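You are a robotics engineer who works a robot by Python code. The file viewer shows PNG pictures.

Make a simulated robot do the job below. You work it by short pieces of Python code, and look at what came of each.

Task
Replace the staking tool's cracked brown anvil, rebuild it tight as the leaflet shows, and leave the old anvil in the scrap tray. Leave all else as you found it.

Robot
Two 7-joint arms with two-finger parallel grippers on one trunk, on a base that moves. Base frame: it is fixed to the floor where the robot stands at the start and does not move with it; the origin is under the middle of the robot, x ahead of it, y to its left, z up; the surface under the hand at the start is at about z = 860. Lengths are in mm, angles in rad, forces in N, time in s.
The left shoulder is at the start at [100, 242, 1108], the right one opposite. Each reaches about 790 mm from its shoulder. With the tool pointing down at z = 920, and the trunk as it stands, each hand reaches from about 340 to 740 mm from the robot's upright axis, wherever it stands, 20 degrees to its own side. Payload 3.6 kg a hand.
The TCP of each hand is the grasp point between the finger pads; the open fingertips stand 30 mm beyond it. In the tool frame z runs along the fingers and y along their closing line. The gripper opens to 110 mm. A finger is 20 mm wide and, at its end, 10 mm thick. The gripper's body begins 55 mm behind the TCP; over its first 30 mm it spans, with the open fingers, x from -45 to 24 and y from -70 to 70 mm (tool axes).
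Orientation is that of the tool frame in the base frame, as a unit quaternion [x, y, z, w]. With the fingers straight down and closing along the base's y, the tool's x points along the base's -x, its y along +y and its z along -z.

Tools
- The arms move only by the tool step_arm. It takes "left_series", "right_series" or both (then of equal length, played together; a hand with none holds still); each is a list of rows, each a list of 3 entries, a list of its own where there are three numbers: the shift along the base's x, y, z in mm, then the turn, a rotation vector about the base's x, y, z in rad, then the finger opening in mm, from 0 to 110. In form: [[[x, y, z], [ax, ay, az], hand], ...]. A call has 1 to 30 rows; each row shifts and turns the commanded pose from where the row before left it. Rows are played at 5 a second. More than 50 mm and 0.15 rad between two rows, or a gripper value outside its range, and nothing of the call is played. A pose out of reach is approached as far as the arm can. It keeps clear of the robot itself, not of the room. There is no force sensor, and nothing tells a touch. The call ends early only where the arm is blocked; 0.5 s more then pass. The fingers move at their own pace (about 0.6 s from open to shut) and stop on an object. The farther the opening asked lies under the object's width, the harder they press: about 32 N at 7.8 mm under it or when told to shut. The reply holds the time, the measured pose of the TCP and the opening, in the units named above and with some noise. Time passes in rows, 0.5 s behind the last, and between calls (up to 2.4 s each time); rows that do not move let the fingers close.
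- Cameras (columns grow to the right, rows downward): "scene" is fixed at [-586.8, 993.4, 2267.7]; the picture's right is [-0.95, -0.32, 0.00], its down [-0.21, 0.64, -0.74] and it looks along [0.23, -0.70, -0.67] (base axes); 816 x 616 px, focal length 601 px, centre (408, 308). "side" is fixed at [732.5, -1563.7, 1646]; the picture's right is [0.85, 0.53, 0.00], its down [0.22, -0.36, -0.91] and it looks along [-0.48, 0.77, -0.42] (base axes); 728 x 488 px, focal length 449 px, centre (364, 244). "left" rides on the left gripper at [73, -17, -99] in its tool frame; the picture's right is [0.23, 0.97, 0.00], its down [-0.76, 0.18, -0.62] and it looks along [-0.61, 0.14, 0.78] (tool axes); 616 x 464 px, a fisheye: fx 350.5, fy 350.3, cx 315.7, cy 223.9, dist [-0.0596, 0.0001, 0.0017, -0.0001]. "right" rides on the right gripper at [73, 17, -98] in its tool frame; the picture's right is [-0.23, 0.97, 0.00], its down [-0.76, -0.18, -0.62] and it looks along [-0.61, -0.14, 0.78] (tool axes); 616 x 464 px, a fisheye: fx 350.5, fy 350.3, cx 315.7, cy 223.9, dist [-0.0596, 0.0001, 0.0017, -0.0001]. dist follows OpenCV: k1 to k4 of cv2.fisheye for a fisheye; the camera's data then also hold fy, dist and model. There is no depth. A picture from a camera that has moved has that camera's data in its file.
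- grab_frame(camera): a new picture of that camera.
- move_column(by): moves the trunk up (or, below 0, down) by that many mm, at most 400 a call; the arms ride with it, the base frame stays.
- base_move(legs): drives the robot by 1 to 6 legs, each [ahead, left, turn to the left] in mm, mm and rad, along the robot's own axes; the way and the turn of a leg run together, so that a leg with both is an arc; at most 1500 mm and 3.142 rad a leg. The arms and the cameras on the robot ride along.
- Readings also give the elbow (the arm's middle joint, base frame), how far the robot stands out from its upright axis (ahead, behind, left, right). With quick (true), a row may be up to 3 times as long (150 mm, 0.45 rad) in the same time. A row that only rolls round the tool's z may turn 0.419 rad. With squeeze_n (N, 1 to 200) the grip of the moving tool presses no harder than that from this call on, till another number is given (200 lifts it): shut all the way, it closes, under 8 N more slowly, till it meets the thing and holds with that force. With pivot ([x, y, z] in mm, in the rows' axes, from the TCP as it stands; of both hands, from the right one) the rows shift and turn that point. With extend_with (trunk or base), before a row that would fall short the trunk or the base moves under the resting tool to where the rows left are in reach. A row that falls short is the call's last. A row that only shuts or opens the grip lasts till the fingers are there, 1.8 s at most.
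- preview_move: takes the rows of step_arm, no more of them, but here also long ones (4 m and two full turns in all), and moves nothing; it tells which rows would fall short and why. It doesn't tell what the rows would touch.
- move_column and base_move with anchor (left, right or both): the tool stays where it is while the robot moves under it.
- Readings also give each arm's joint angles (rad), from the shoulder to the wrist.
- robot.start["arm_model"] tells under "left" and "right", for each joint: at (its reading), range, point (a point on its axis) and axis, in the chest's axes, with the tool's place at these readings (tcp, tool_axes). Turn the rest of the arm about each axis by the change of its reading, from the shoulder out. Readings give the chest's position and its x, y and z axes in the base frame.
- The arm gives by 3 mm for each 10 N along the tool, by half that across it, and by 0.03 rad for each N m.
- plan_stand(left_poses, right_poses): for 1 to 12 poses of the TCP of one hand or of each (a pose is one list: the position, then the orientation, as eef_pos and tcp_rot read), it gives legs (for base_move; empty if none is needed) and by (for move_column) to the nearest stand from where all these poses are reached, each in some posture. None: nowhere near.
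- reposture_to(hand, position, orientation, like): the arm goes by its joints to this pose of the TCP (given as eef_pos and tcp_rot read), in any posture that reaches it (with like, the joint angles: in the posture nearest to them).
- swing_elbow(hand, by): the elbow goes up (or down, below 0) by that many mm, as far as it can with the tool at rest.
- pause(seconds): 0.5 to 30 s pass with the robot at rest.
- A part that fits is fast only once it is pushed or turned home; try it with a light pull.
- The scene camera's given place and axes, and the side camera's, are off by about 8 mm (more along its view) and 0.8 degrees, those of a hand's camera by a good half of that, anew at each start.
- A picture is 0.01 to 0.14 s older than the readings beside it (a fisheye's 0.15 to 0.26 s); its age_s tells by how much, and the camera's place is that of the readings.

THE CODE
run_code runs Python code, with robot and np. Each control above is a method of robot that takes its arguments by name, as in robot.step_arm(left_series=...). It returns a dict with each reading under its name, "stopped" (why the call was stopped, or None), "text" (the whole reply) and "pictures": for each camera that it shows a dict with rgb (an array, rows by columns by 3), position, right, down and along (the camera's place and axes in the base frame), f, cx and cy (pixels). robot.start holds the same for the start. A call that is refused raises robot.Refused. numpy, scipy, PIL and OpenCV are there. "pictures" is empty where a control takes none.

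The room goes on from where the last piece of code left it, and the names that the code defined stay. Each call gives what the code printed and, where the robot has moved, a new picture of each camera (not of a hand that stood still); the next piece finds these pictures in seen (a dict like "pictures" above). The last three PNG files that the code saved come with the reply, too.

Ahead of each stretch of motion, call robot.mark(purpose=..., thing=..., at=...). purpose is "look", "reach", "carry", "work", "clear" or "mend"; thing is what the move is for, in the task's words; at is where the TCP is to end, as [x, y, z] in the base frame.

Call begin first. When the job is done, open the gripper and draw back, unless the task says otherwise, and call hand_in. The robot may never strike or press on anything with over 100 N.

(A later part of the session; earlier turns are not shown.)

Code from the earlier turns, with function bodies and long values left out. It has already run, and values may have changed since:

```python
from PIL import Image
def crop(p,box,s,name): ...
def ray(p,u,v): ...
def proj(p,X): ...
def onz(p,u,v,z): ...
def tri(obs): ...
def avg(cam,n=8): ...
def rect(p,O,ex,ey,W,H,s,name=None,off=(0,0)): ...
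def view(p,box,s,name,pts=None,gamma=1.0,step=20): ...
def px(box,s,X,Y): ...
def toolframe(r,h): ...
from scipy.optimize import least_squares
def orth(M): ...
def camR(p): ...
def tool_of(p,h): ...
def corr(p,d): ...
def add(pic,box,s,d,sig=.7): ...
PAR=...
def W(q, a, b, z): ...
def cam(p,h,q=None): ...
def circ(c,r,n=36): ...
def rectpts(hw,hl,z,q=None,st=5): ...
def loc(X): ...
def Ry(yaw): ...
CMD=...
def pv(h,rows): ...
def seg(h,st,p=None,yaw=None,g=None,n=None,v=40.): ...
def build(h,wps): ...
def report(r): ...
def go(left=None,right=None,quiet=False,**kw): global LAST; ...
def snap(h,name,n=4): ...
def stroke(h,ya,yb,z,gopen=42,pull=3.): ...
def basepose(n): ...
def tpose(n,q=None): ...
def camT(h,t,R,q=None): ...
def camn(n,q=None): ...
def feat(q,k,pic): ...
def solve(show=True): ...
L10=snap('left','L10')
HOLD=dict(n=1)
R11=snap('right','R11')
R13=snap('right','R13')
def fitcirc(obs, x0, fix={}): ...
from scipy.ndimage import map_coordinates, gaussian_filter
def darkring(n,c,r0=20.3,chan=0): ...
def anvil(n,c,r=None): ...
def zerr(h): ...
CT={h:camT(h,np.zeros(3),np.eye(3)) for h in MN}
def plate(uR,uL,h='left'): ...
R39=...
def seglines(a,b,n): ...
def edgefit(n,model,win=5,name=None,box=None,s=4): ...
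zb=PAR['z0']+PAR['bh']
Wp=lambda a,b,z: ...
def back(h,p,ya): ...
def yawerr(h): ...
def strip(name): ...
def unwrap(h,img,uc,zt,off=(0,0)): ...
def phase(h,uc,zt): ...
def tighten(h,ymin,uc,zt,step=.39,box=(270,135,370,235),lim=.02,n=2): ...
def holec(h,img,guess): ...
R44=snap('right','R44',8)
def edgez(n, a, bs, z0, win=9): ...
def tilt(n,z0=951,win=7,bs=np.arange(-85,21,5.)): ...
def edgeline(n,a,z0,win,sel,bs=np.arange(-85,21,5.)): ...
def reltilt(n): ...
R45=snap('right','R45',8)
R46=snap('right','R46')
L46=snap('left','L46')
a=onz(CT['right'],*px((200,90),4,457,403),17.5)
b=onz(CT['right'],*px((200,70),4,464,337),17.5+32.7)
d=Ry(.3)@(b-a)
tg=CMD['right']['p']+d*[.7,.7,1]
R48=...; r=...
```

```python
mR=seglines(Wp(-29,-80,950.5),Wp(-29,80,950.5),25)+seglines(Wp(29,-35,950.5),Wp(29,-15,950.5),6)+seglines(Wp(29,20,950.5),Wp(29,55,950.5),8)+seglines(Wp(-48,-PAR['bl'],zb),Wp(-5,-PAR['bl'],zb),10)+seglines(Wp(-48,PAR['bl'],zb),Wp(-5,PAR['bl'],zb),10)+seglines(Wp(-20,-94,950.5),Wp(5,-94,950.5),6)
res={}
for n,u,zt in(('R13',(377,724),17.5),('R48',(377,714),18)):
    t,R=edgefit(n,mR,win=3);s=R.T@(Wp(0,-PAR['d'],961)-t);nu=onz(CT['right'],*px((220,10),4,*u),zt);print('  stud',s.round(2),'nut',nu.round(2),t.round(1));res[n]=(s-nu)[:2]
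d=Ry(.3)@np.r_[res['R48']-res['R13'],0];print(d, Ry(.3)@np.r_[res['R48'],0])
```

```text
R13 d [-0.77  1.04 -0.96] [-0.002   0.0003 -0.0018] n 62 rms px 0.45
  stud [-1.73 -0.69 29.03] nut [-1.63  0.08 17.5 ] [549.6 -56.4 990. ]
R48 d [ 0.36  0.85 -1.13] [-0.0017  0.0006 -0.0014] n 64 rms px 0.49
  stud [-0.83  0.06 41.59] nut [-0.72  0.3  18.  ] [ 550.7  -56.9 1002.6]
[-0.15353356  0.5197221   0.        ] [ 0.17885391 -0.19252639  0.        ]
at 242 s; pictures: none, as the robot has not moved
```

```python
PN=np.array([551.1,-55.5,0])
r=go(right=[dict(p=PN+[0,0,997],n=2),dict(p=PN+[0,0,991.5],n=3)])
if zerr('right')<2.2:
    r=go(right=[dict(p=PN+[0,0,987.5],n=2)]);z0=r['right_eef_pos'][2]
    if z0<992.8:
        robot.mark(purpose='work',thing='right thumb nut',at=[551,-56,984])
        r=go(right=[dict(yaw=-.5,n=4),dict(yaw=-5.4),HOLD]);z1=r['right_eef_pos'][2]
        r=go(right=[dict(p=PN+[0,0,z1+3])]);z2=r['right_eef_pos'][2];print(z0,z1,z2)
R49=snap('right','R49');view(R49,(200,90,420,300),4,'a.png',gamma=.8)
```

```text
left cmd [ 480.  185. 1030.] 0.147 err [-2.1  2.  -1.2] [-0.002 -0.    -0.001] gap 46.5 j [2.409, 0.712, -1.974, 1.897, 2.545, -1.745, 1.751]
right cmd [551.1 -55.5 991.5] 0.3 err [ 0.1 -1.8  3.5] [-0.     0.002  0.005] gap 28.9 j [2.171, 0.265, -1.866, 1.419, -1.717, 1.742, -2.906]
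t 243.2 stopped None chest [80.5, -0.2, 1109.3]
R49 tool [549.37 -57.7  995.64] d [-1.73 -2.2   4.14] [-0.0022  0.002   0.0037]
at 243 s; pictures: scene, right, side, a.png
```

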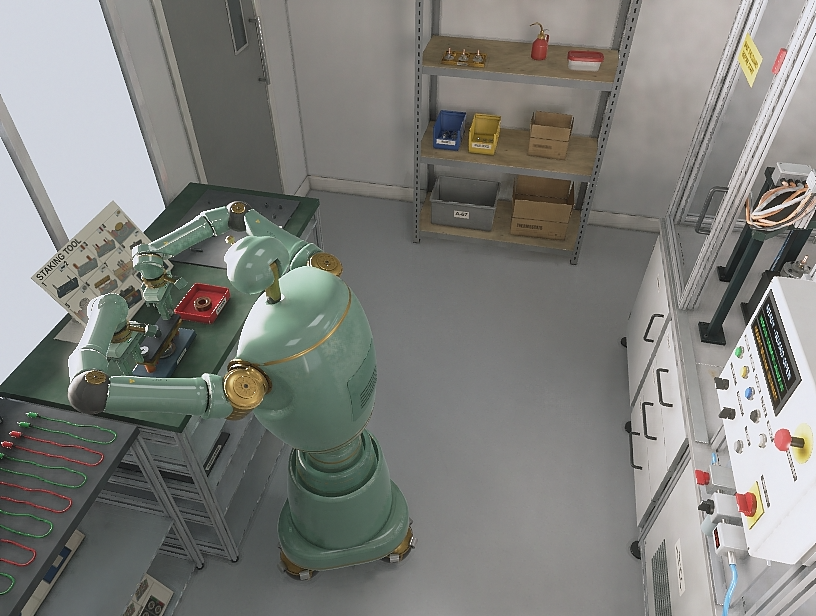

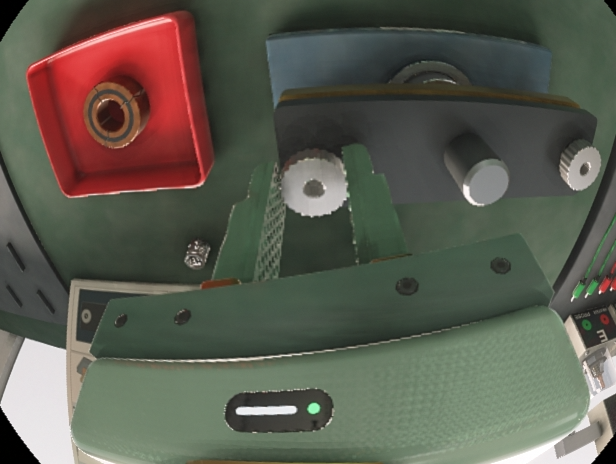

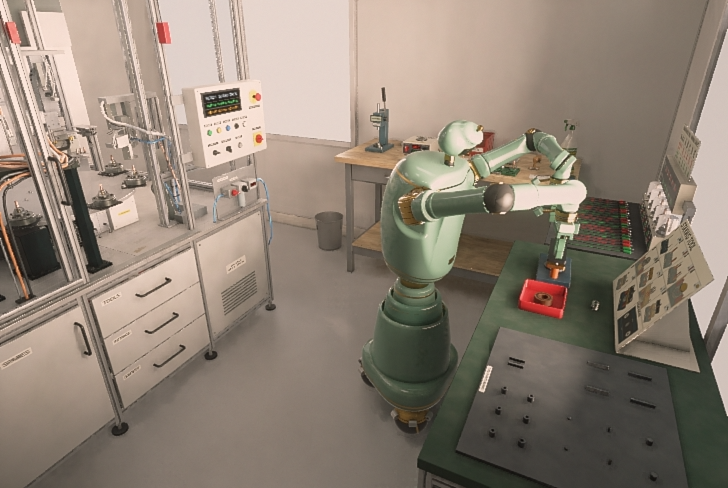

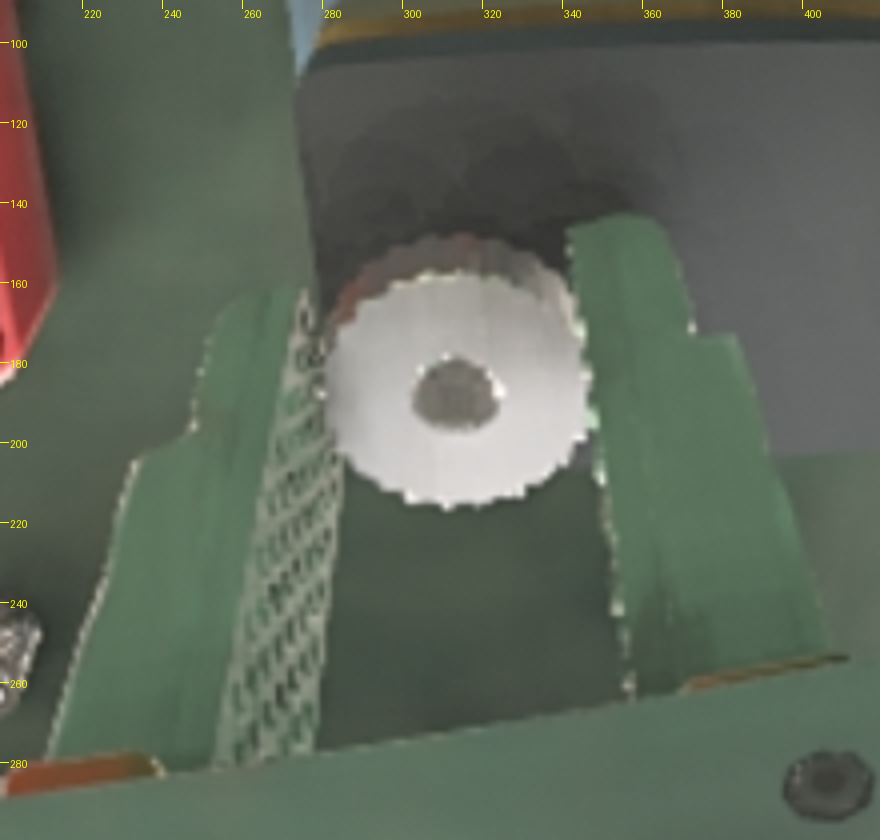

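```python
R49=snap('right','R49',8)
for n,u,zt in(('R12',(457,396),18),('R13',(457,404),17.5),('R49',(457,394),18)):
    t,R=edgefit(n,mR,win=3) if n!='R12' else (None,None)
    if t is None: continue
    s=R.T@(Wp(0,-PAR['d'],961)-t);nu=onz(CT['right'],*px((200,90),4,*u),zt);print('  stud',s.round(2),'nut',nu.round(2),t.round(1),'world d',(R@np.r_[(s-nu)[:2],0]).round(2))
view(R48,(280,125,350,195),14,'a.png',proj(camT('right',*edgefit('R48',mR,win=3)),np.vstack([circ(Wp(0,-PAR['d'],950.5),6.4,24),circ(Wp(0,-PAR['d'],951),4,24)])),gamma=.6,step=10)
```

```text
R49 tool [549.37 -57.7  995.64] d [-1.73 -2.2   4.14] [-0.0022  0.002   0.0037]
R13 d [-0.77  1.04 -0.96] [-0.002   0.0003 -0.0018] n 62 rms px 0.45
  stud [-1.73 -0.69 29.03] nut [-1.63  0.08 17.5 ] [549.6 -56.4 990. ] world d [ 0.34 -0.71  0.  ]
R49 d [-0.06  1.03 -0.15] [-0.0022  0.0002 -0.0037] n 61 rms px 0.55
  stud [-1.18 -0.39 34.17] nut [-0.72  0.3  18.  ] [550.2 -56.5 995.2] world d [ 0.65 -0.52  0.  ]
R48 d [ 0.36  0.85 -1.13] [-0.0017  0.0006 -0.0014] n 64 rms px 0.49
at 243 s; pictures: a.png
```

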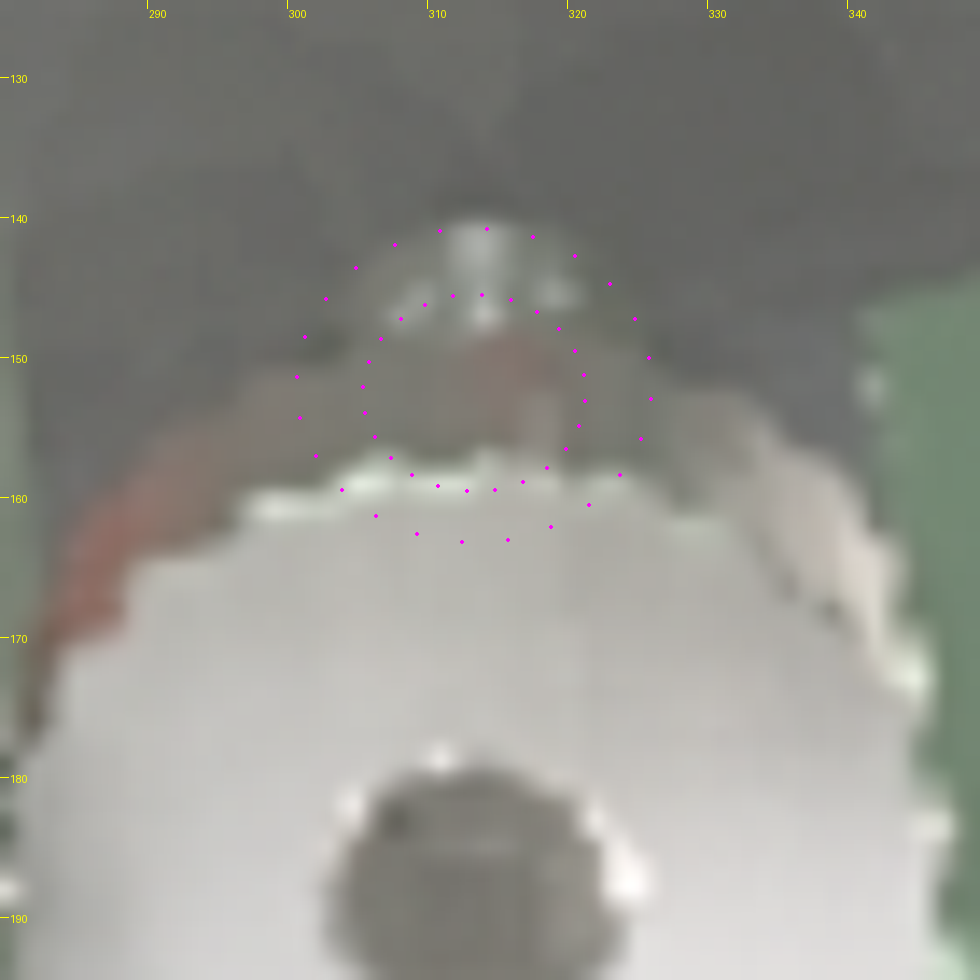

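```python
robot.mark(purpose='work',thing='right thumb nut',at=[551,-56,984])
r=go(right=[dict(p=[551.7,-55.8,993.5],yaw=.2),dict(p=[551.7,-55.8,992],yaw=-.2,n=3),HOLD])
R50=snap('right','R50');view(R50,(200,90,420,300),4,'a.png',gamma=.8)
```

```text
left cmd [ 480.  185. 1030.] 0.147 err [-2.1  2.4 -1.1] [-0.002 -0.    -0.001] gap 46.5 j [2.41, 0.712, -1.974, 1.897, 2.545, -1.747, 1.751]
right cmd [551.7 -55.8 992. ] -0.2 err [-1.  -0.6  0.1] [0.001 0.01  0.008] gap 28.9 j [2.154, 0.269, -1.85, 1.419, -1.733, 1.754, -2.412]
t 244.4 stopped None chest [80.7, 0.1, 1109.1]
R50 tool [548.91 -56.53 992.53] d [-2.79 -0.73  0.53] [0.0015 0.0108 0.0081]
at 244 s; pictures: scene, right, side, a.png
```

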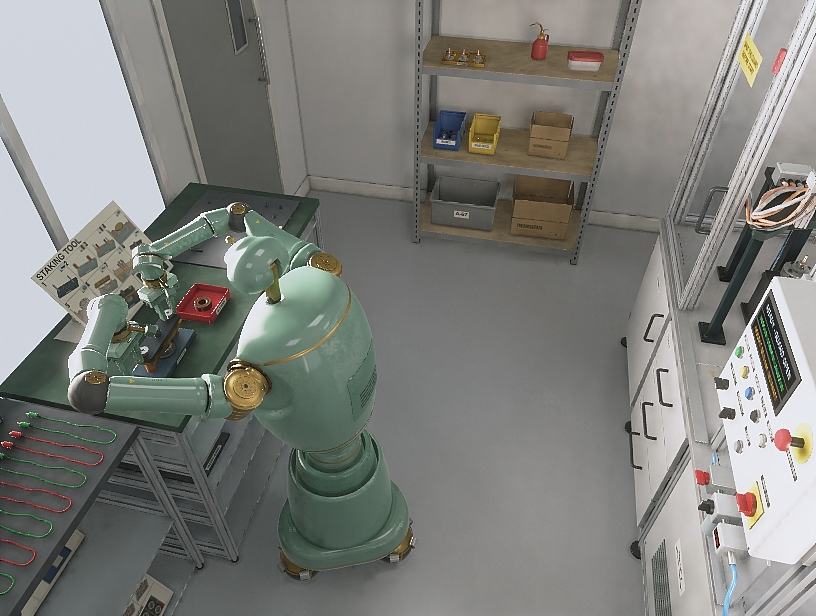

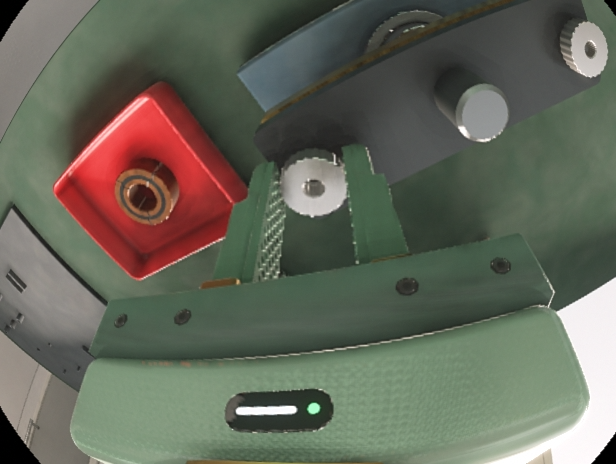

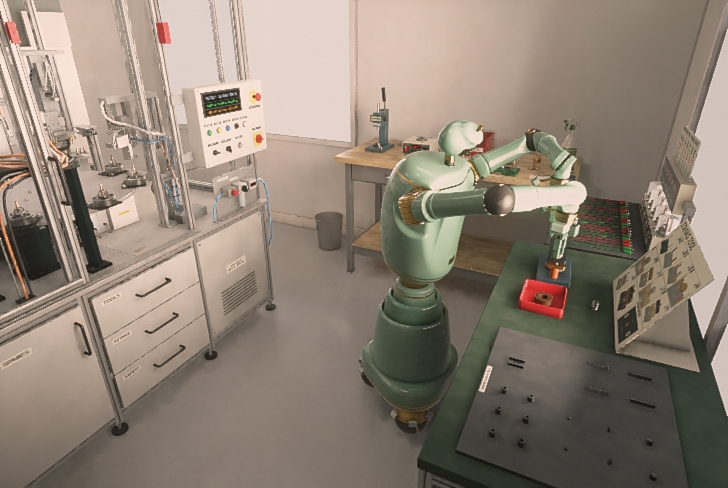

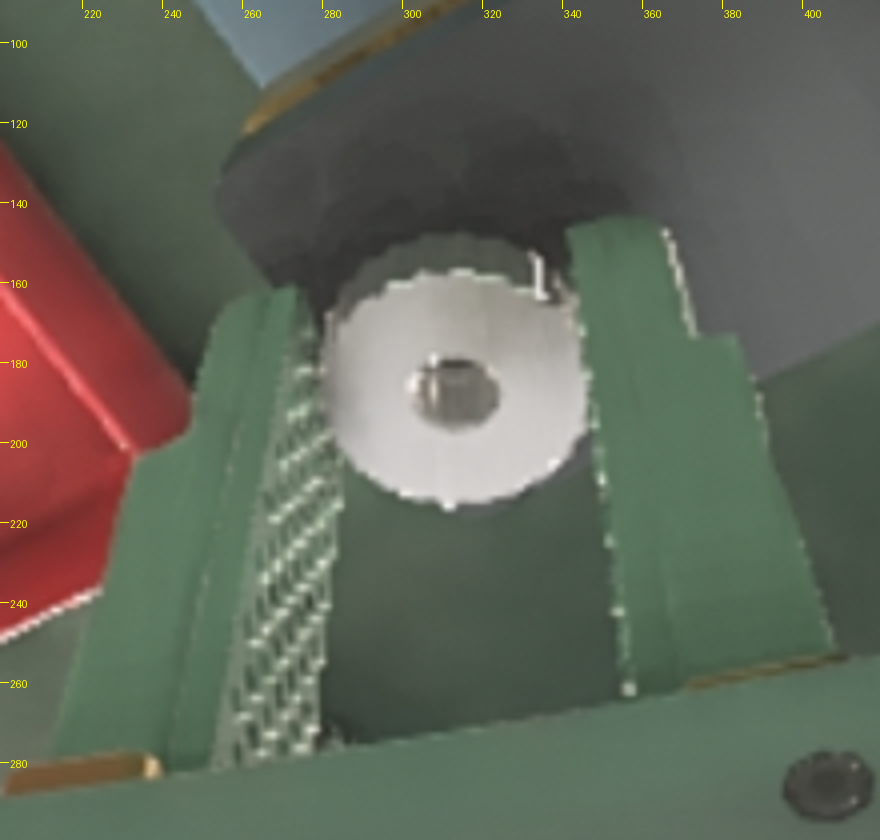

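```python
PN=np.array([551.1,-55.7,0])
r=go(right=[dict(p=PN+[0,0,988],yaw=-.6,n=3),dict(yaw=-5.4),HOLD]);z1=r['right_eef_pos'][2]
r=go(right=[dict(p=PN+[0,0,z1+3])]);z2=r['right_eef_pos'][2];print(z1,z2)
R51=snap('right','R51');view(R51,(200,90,420,300),4,'a.png',gamma=.8)
```

```text
left cmd [ 480.  185. 1030.] 0.147 err [-1.9  2.  -1.1] [-0.002 -0.    -0.001] gap 46.5 j [2.402, 0.71, -1.976, 1.895, 2.538, -1.742, 1.749]
right cmd [551.1 -55.7 988. ] -5.4 err [-1.5 -1.2  1.8] [0.    0.    0.004] gap 28.9 j [1.895, 0.293, -1.48, 1.428, -2.217, 2.108, 2.674]
t 247.9 stopped None chest [80.2, -0.5, 1111.6]
left cmd [ 480.  185. 1030.] 0.147 err [-1.6  0.9  0.1] [-0.002 -0.    -0.001] gap 46.5 j [2.403, 0.71, -1.976, 1.895, 2.539, -1.742, 1.749]
right cmd [551.1 -55.7 992.8] -5.4 err [-1.5 -1.2 -2.9] [-0.005  0.002  0.001] gap 28.9 j [1.899, 0.293, -1.48, 1.429, -2.215, 2.11, 2.676]
t 248.4 stopped None chest [82.1, 0.2, 1111.3]
989.8 989.9
R51 tool [550.   -58.34 991.34] d [-1.1  -2.64 -1.46] [-0.0051  0.0023  0.0029]
at 248 s; pictures: scene, right, side, a.png
```

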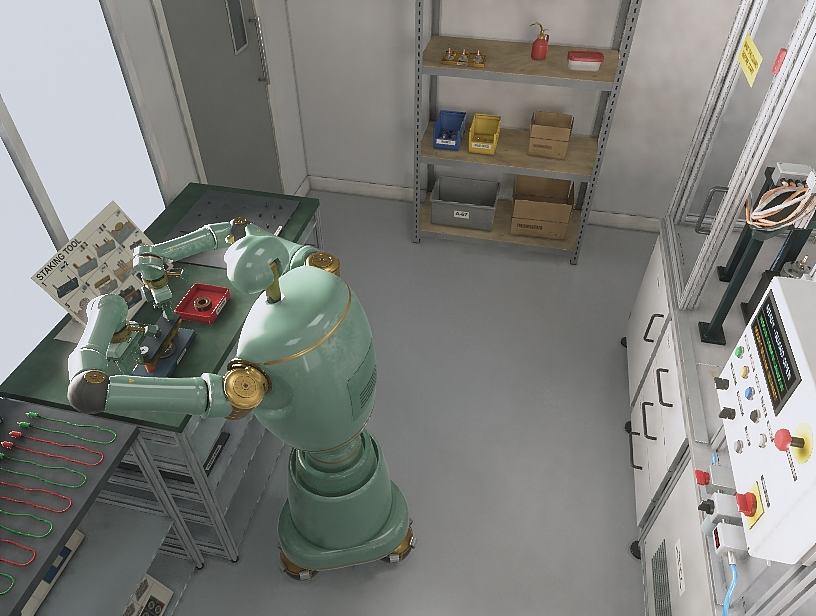

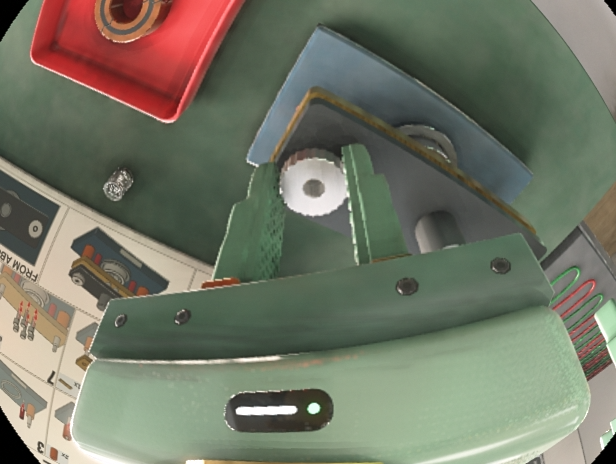

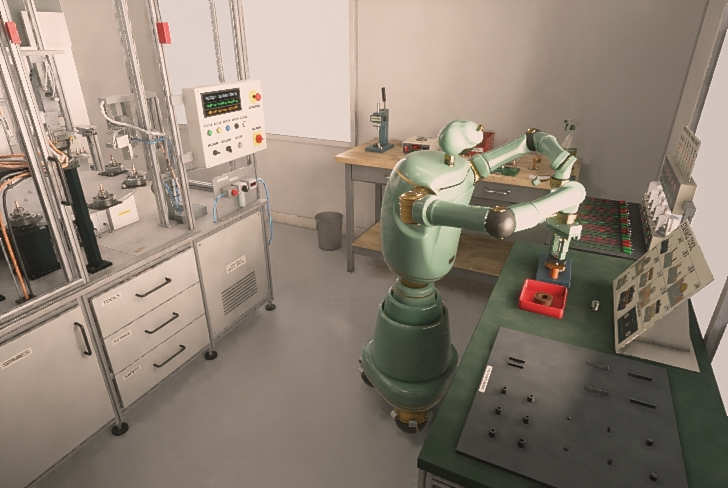

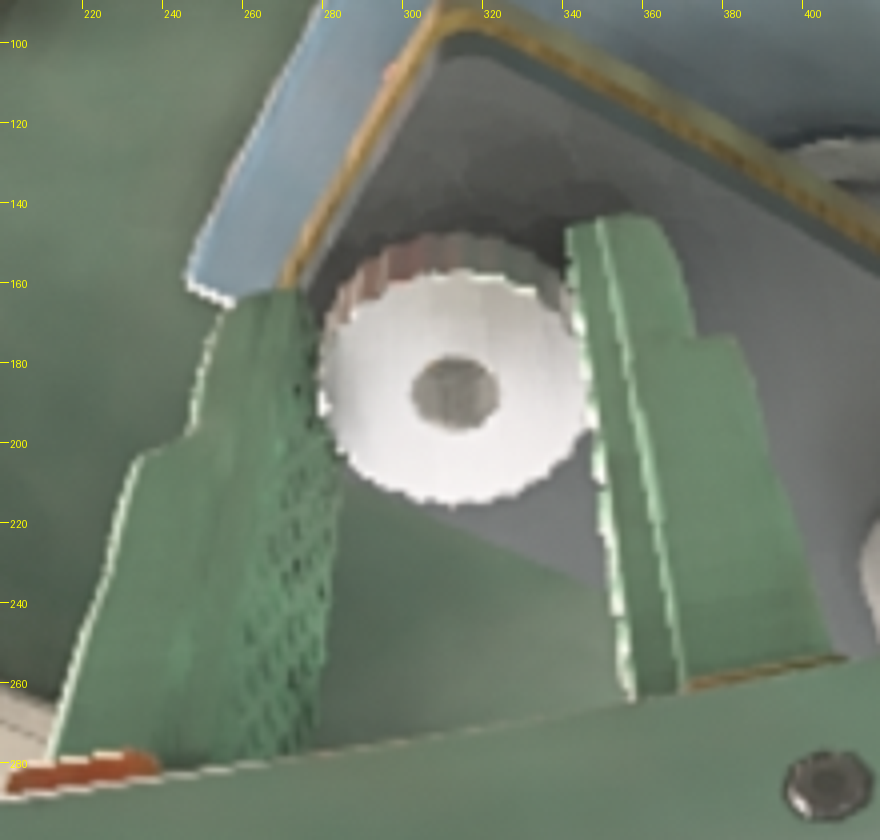

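```python
for z in(988.4,987.1,985.8):
    back('right',PN+[0,0,z],.3)
    r=go(right=[dict(g=0),dict(yaw=-5.3),HOLD])
    if r['stopped'] or yawerr('right')>.02:break
R52=snap('right','R52',6);L52=snap('left','L52',6)
Image.fromarray(np.hstack([R11['rgb'][140:230,268:358],R52['rgb'][140:230,268:358]])).resize((1620,810),Image.BICUBIC).save('b.png')
```

```text
left cmd [ 480.  185. 1030.] 0.147 err [-1.7  1.2  0.2] [-0.002 -0.    -0.001] gap 46.5 j [2.4, 0.71, -1.976, 1.895, 2.536, -1.74, 1.749]
right cmd [551.1 -55.7 988.4] -5.3 err [-0.3 -1.  -0.3] [-0.004  0.003  0.004] gap 28.8 j [1.899, 0.291, -1.496, 1.422, -2.197, 2.089, 2.583]
t 255.9 stopped None chest [81.4, 0.3, 1112.4]
left cmd [ 480.  185. 1030.] 0.147 err [-1.5  1.1  0. ] [-0.002  0.002 -0.001] gap 46.5 j [2.409, 0.712, -1.974, 1.897, 2.543, -1.745, 1.751]
right cmd [551.1 -55.7 987.1] -5.3 err [-0.9 -1.9 -0.2] [-0.001  0.006  0.004] gap 28.0 j [1.923, 0.295, -1.524, 1.429, -2.155, 2.059, 2.601]
t 264.0 stopped None chest [82.0, -0.1, 1109.7]
left cmd [ 480.  185. 1030.] 0.147 err [-1.7  1.2  0.1] [-0.002 -0.    -0.001] gap 46.5 j [2.395, 0.71, -1.977, 1.895, 2.531, -1.737, 1.747]
right cmd [551.1 -55.7 985.8] -5.3 err [-0.9 -2.3  1.8] [-0.005  0.004  0.007] gap 29.0 j [1.906, 0.295, -1.517, 1.426, -2.173, 2.063, 2.592]
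t 271.6 stopped None chest [80.7, 0.6, 1114.1]
R52 tool [550.28 -58.1  986.37] d [-0.82 -2.4   0.57] [-0.0034  0.0029  0.0083]
L52 tool [ 478.    184.73 1029.71] d [-2.   -0.27 -0.29] [-0.0031  0.0015 -0.0011]
at 272 s; pictures: scene, right, side, b.png
```

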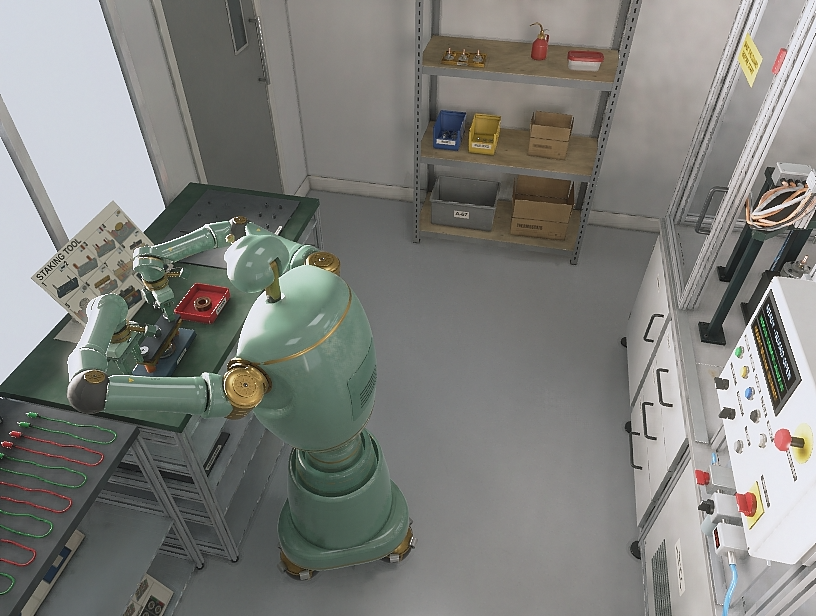

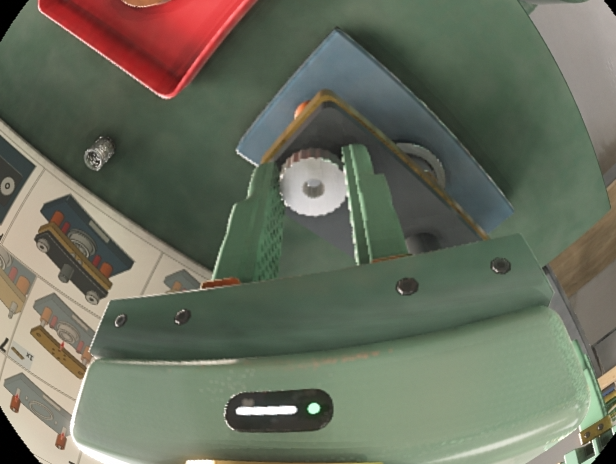

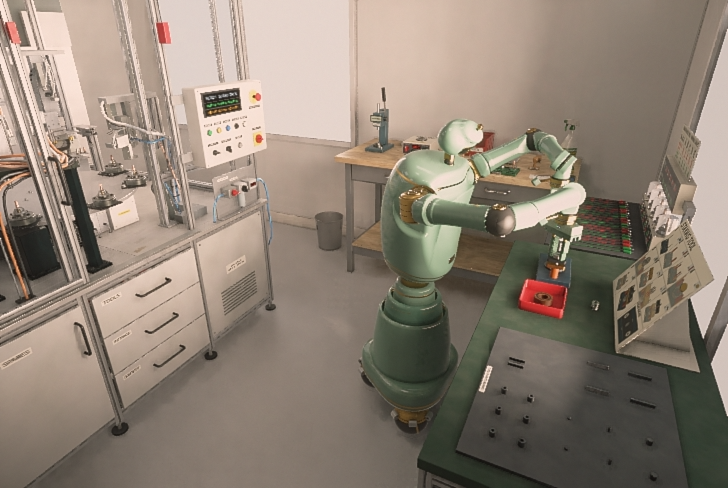

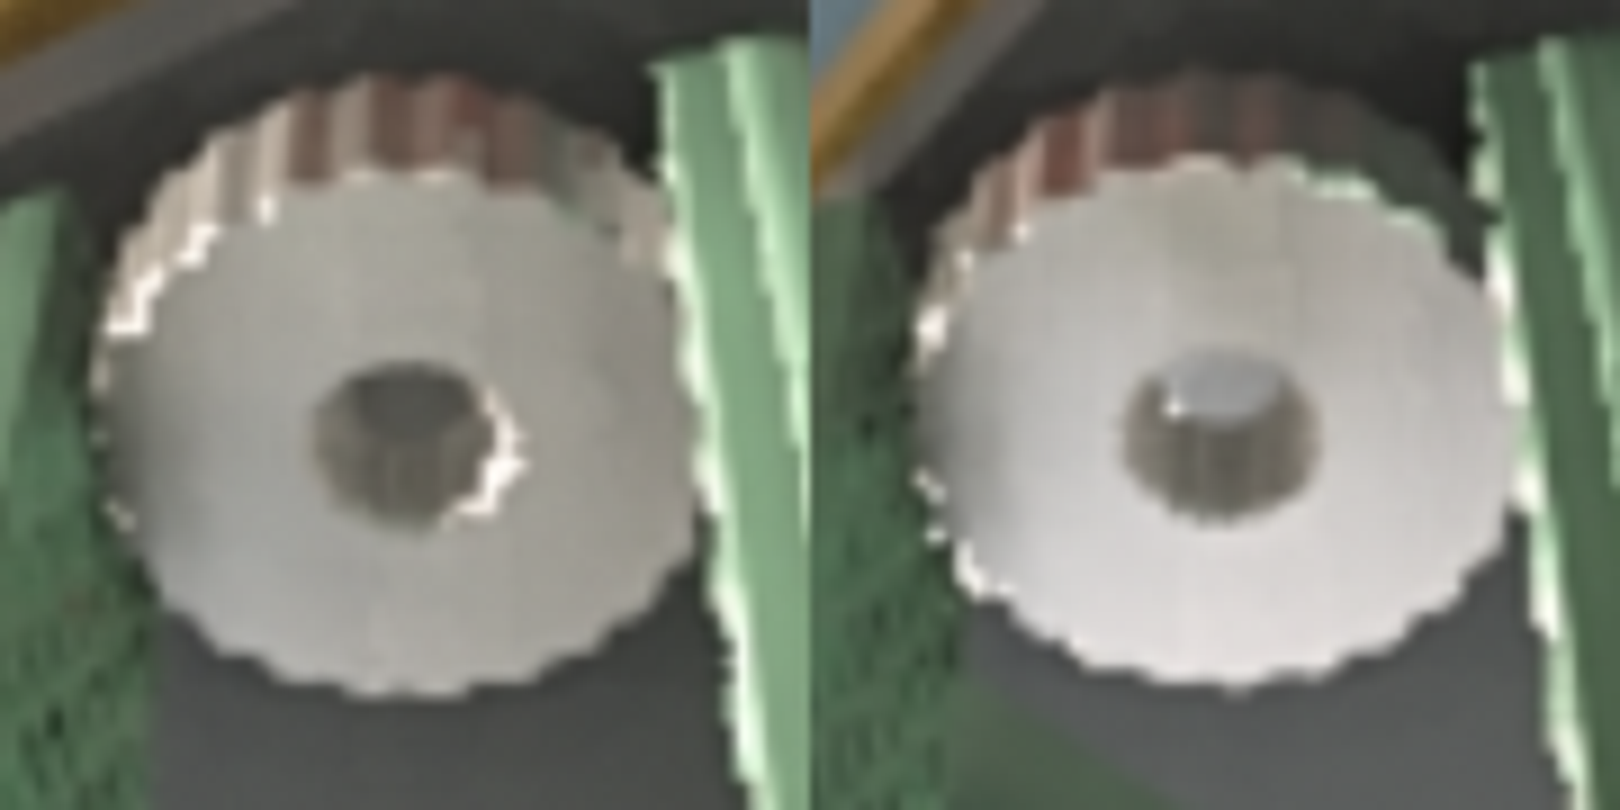

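```python
back('right',PN+[0,0,984.5],.3)
r=go(right=[dict(g=0),dict(yaw=-1.0,n=4)]);p=avg('right',3);bx=(263,135,363,235);STR=[p['rgb'][135:235,263:363]]
uc=holec('right',p['rgb'],(313.5,189));print(uc)
done=tighten('right',-5.35,uc,18,box=bx,lim=.022);print(done);strip('a.png')
L53=snap('left','L53',6)
Image.fromarray(np.hstack([L46['rgb'][30:220,0:240],L53['rgb'][30:220,0:240]])).resize((1680,665),Image.BICUBIC).save('b.png')
```

```text
left cmd [ 480.  185. 1030.] 0.147 err [-1.7  3.3 -0.2] [-0.002 -0.    -0.001] gap 46.5 j [2.402, 0.71, -1.976, 1.895, 2.539, -1.742, 1.749]
right cmd [551.1 -55.7 984.5] -1.0 err [-0.8  1.4  0.9] [0.008 0.002 0.007] gap 28.7 j [2.129, 0.276, -1.84, 1.429, -1.756, 1.74, -1.595]
t 277.3 stopped None chest [81.1, 0.7, 1110.7]
(np.float64(313.0), np.float64(188.5))
-1.39 lag 0.0033 dphase -0.6 gap 28.6 z 985.4 stop None
-1.78 lag 0.0038 dphase -1.99 gap 28.2 z 985.2 stop None
True
L53 tool [ 477.77  185.48 1029.83] d [-2.23  0.48 -0.17] [-0.004   0.0023  0.0009]
at 279 s; pictures: scene, right, side, a.png, b.png
```

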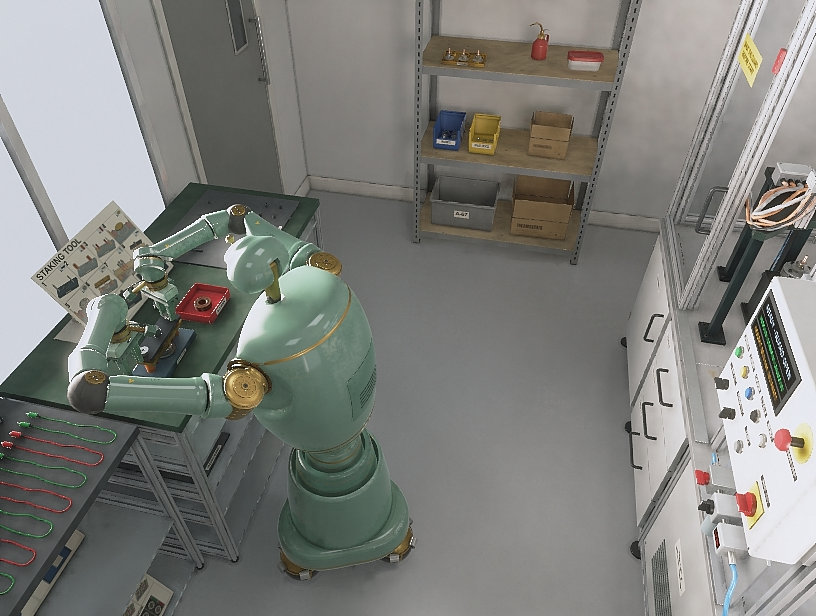

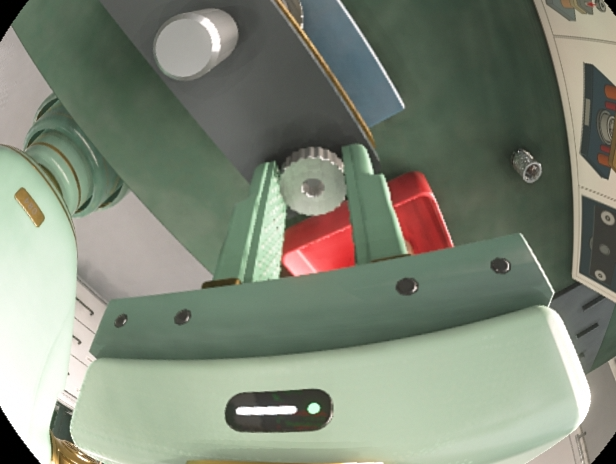

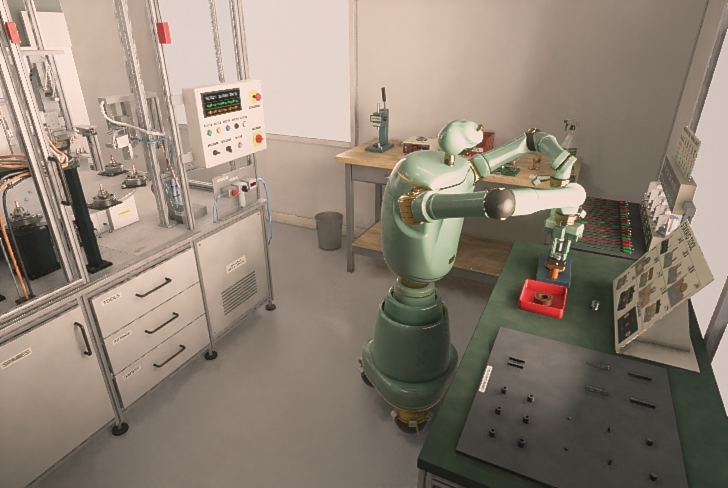

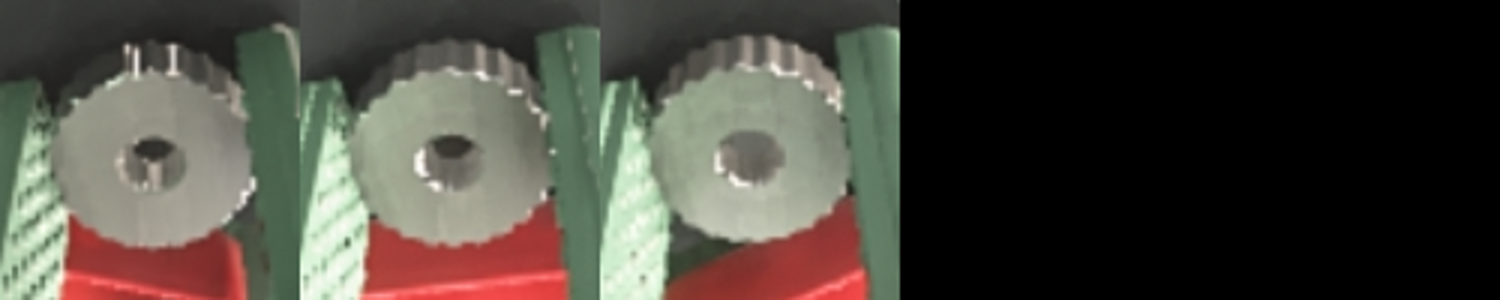

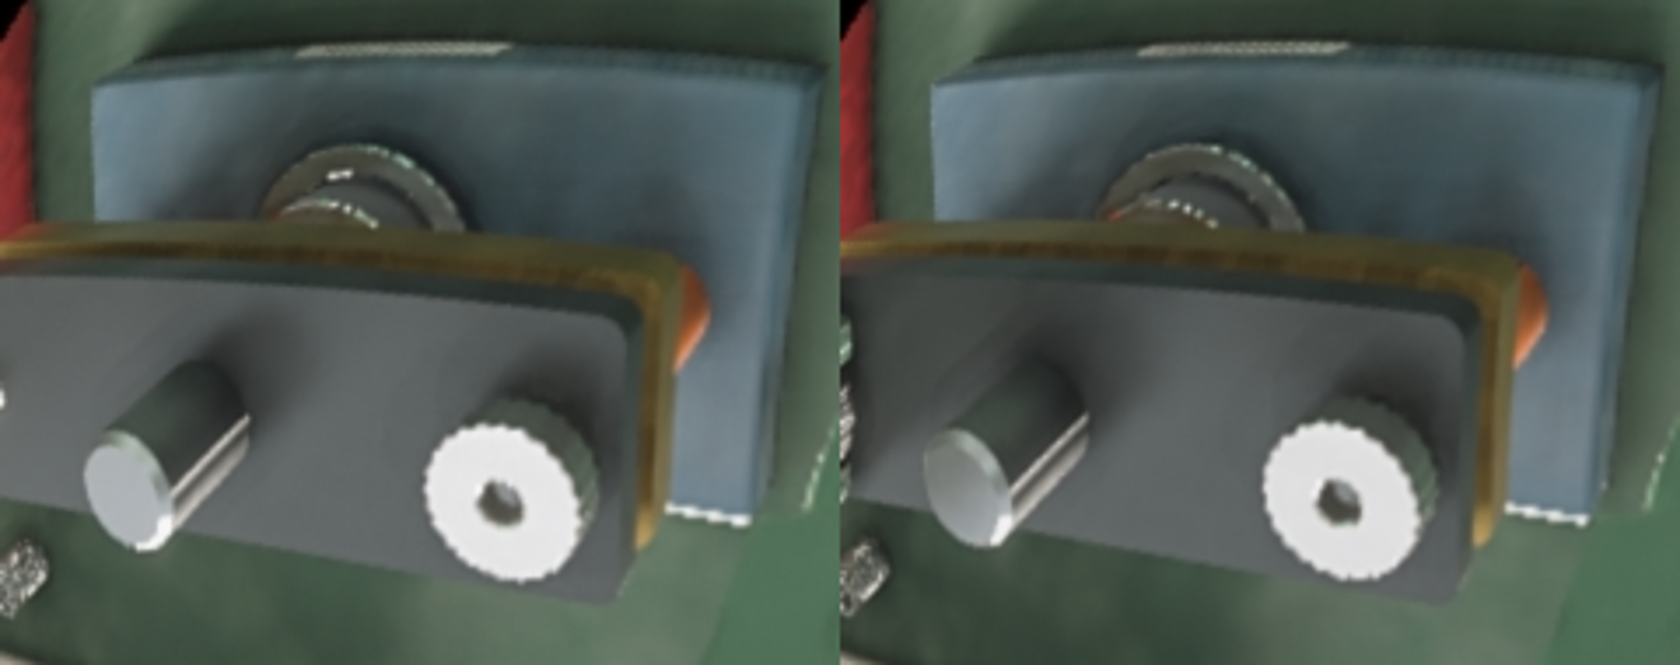

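```python
def phase2(h,zt,guess):
    img=avg(h,4)['rgb'];C=CT[h];g=gaussian_filter(img.astype(float),(.5,.5,0));c=onz(C,*guess,zt)
    # outline of the top face on its free arcs; fit centre and knurl phase
    A=np.r_[np.pi+np.linspace(-1.0,1.0,160)];rs=np.linspace(12.8,17,43)
    X=np.stack(np.broadcast_arrays(c[0]+rs[None]*np.cos(A)[:,None],c[1]+rs[None]*np.sin(A)[:,None],zt),-1);uv=proj(C,X)
    v=np.stack([map_coordinates(g[...,k],[uv[...,1],uv[...,0]],order=2) for k in range(3)],-1)
    gr=np.linalg.norm(np.gradient(v,axis=1),axis=-1);e=rs[gr.argmax(1)]
    M=np.c_[np.ones_like(A),np.cos(A),np.sin(A),np.cos(24*A),np.sin(24*A)]
    k=least_squares(lambda k:(M@k-e)/.15,np.linalg.lstsq(M,e,rcond=None)[0],loss='soft_l1').x
    return np.arctan2(k[4],k[3]),np.hypot(k[3],k[4]),img
def probe(h,steps,zt,guess,box):
    ph,am,img=phase2(h,zt,guess);print('start phase',round(ph,2),round(am,2));STR[:]=[img[box[1]:box[3],box[0]:box[2]]]
    for s in steps:
        r=go(**{h:[dict(yaw=CMD[h]['yaw']-s,n=max(1,int(np.ceil(s/.2)))),HOLD]},quiet=True)
        p2,am,img=phase2(h,zt,guess);STR.append(img[box[1]:box[3],box[0]:box[2]])
        w=lambda a:round(float(np.angle(np.exp(1j*a))),2)
        print(round(CMD[h]['yaw'],2),'dphase',w(p2-ph),'full slip would be +-',w(24*s),'amp',round(am,2),'lag',round(yawerr(h),4),'gap',r[h+'_finger_gap'],'z',r[h+'_eef_pos'][2],r['stopped']);ph=p2
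        if r['stopped'] or yawerr(h)>.04:break
probe('right',[.07,.07,.33],18,(312.5,187.5),bx);strip('a.png')
```

```text
start phase 2.87 0.28
-1.85 dphase -0.14 full slip would be +- 1.68 amp 0.28 lag 0.0126 gap 28.1 z 985.2 None
-1.92 dphase 0.12 full slip would be +- 1.68 amp 0.29 lag 0.011 gap 28.1 z 985.2 None
-2.25 dphase 0.05 full slip would be +- 1.64 amp 0.28 lag 0.0107 gap 28.1 z 985.1 None
at 281 s; pictures: scene, right, side, a.png
```

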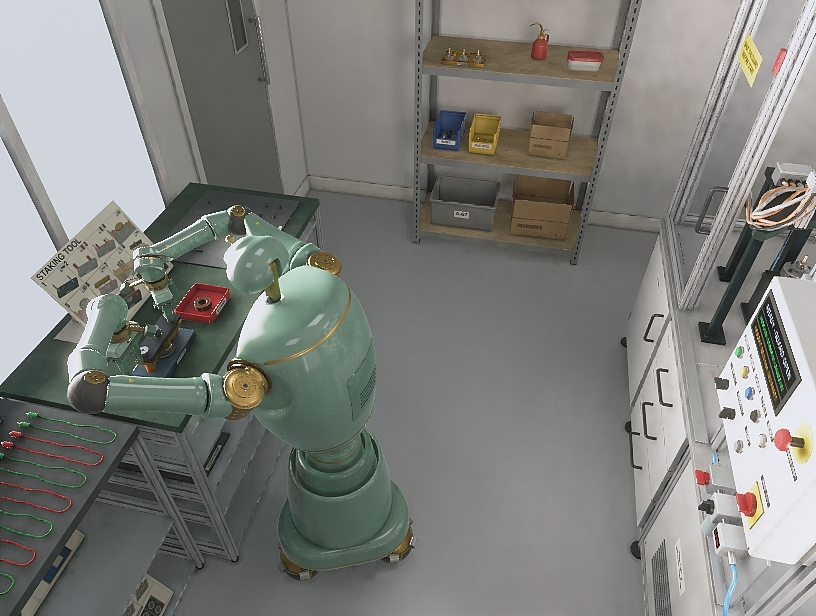

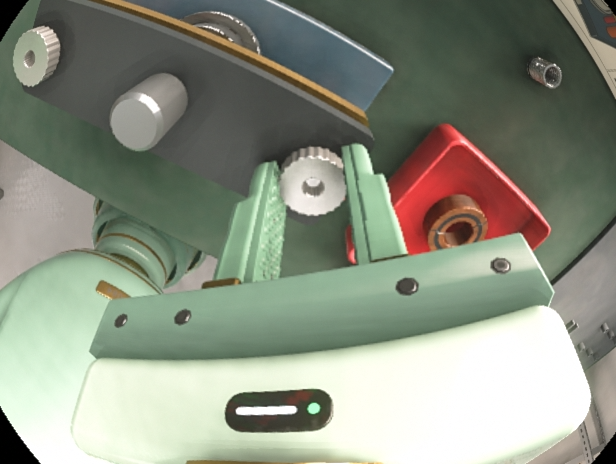

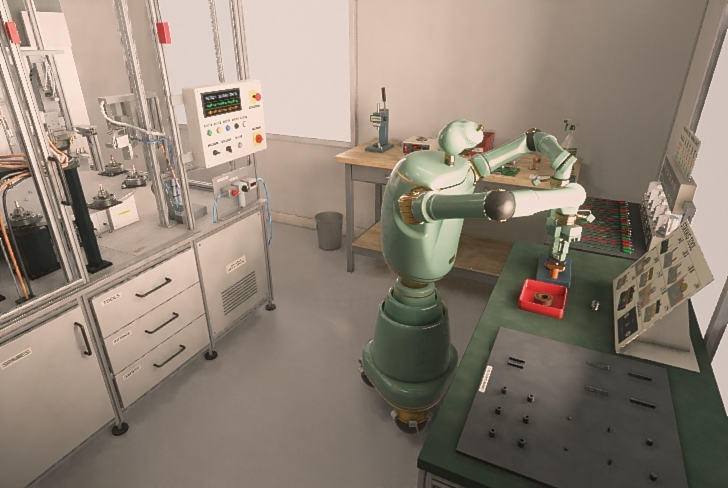

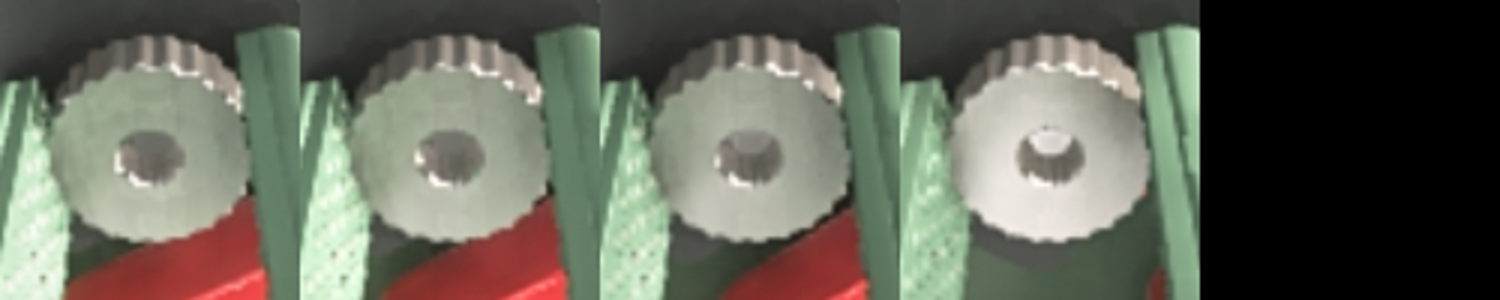

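```python
def tighten2(h,ymin,zt,guess,box,s=.33,lim=.03):
    ph,am,img=phase2(h,zt,guess);STR[:]=[img[box[1]:box[3],box[0]:box[2]]];w=lambda a:round(float(np.angle(np.exp(1j*a))),2)
    while CMD[h]['yaw']-s>=ymin:
        r=go(**{h:[dict(yaw=CMD[h]['yaw']-s,n=2)]},quiet=True)
        p2,am,img=phase2(h,zt,guess);STR.append(img[box[1]:box[3],box[0]:box[2]]);d=w(p2-ph);ph=p2
        print(round(CMD[h]['yaw'],2),'dphase',d,'amp',round(am,2),'lag',round(yawerr(h),4),'gap',r[h+'_finger_gap'],'z',r[h+'_eef_pos'][2],r['stopped'])
        if r['stopped'] or yawerr(h)>lim or abs(d)>.8:return True
    return False
print(tighten2('right',-5.35,18,(312.5,187.5),bx));strip('a.png')
L54=snap('left','L54',6)
Image.fromarray(np.hstack([L46['rgb'][30:220,0:240],L54['rgb'][30:220,0:240]])).resize((1680,665),Image.BICUBIC).save('b.png')
```

```text
-2.58 dphase -0.21 amp 0.31 lag 0.0123 gap 28.1 z 985.1 None
-2.91 dphase -0.0 amp 0.27 lag 0.0131 gap 28.1 z 985.1 None
-3.24 dphase -0.45 amp 0.17 lag 0.0104 gap 28.1 z 985.1 None
-3.57 dphase -0.08 amp 0.15 lag 0.0195 gap 28.1 z 985.2 None
-3.9 dphase -1.14 amp 0.2 lag 0.0175 gap 28.2 z 985.2 None
True
L54 tool [ 477.67  185.48 1029.83] d [-2.33  0.48 -0.17] [-0.004   0.0023  0.0009]
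at 287 s; pictures: scene, right, side, a.png, b.png
```

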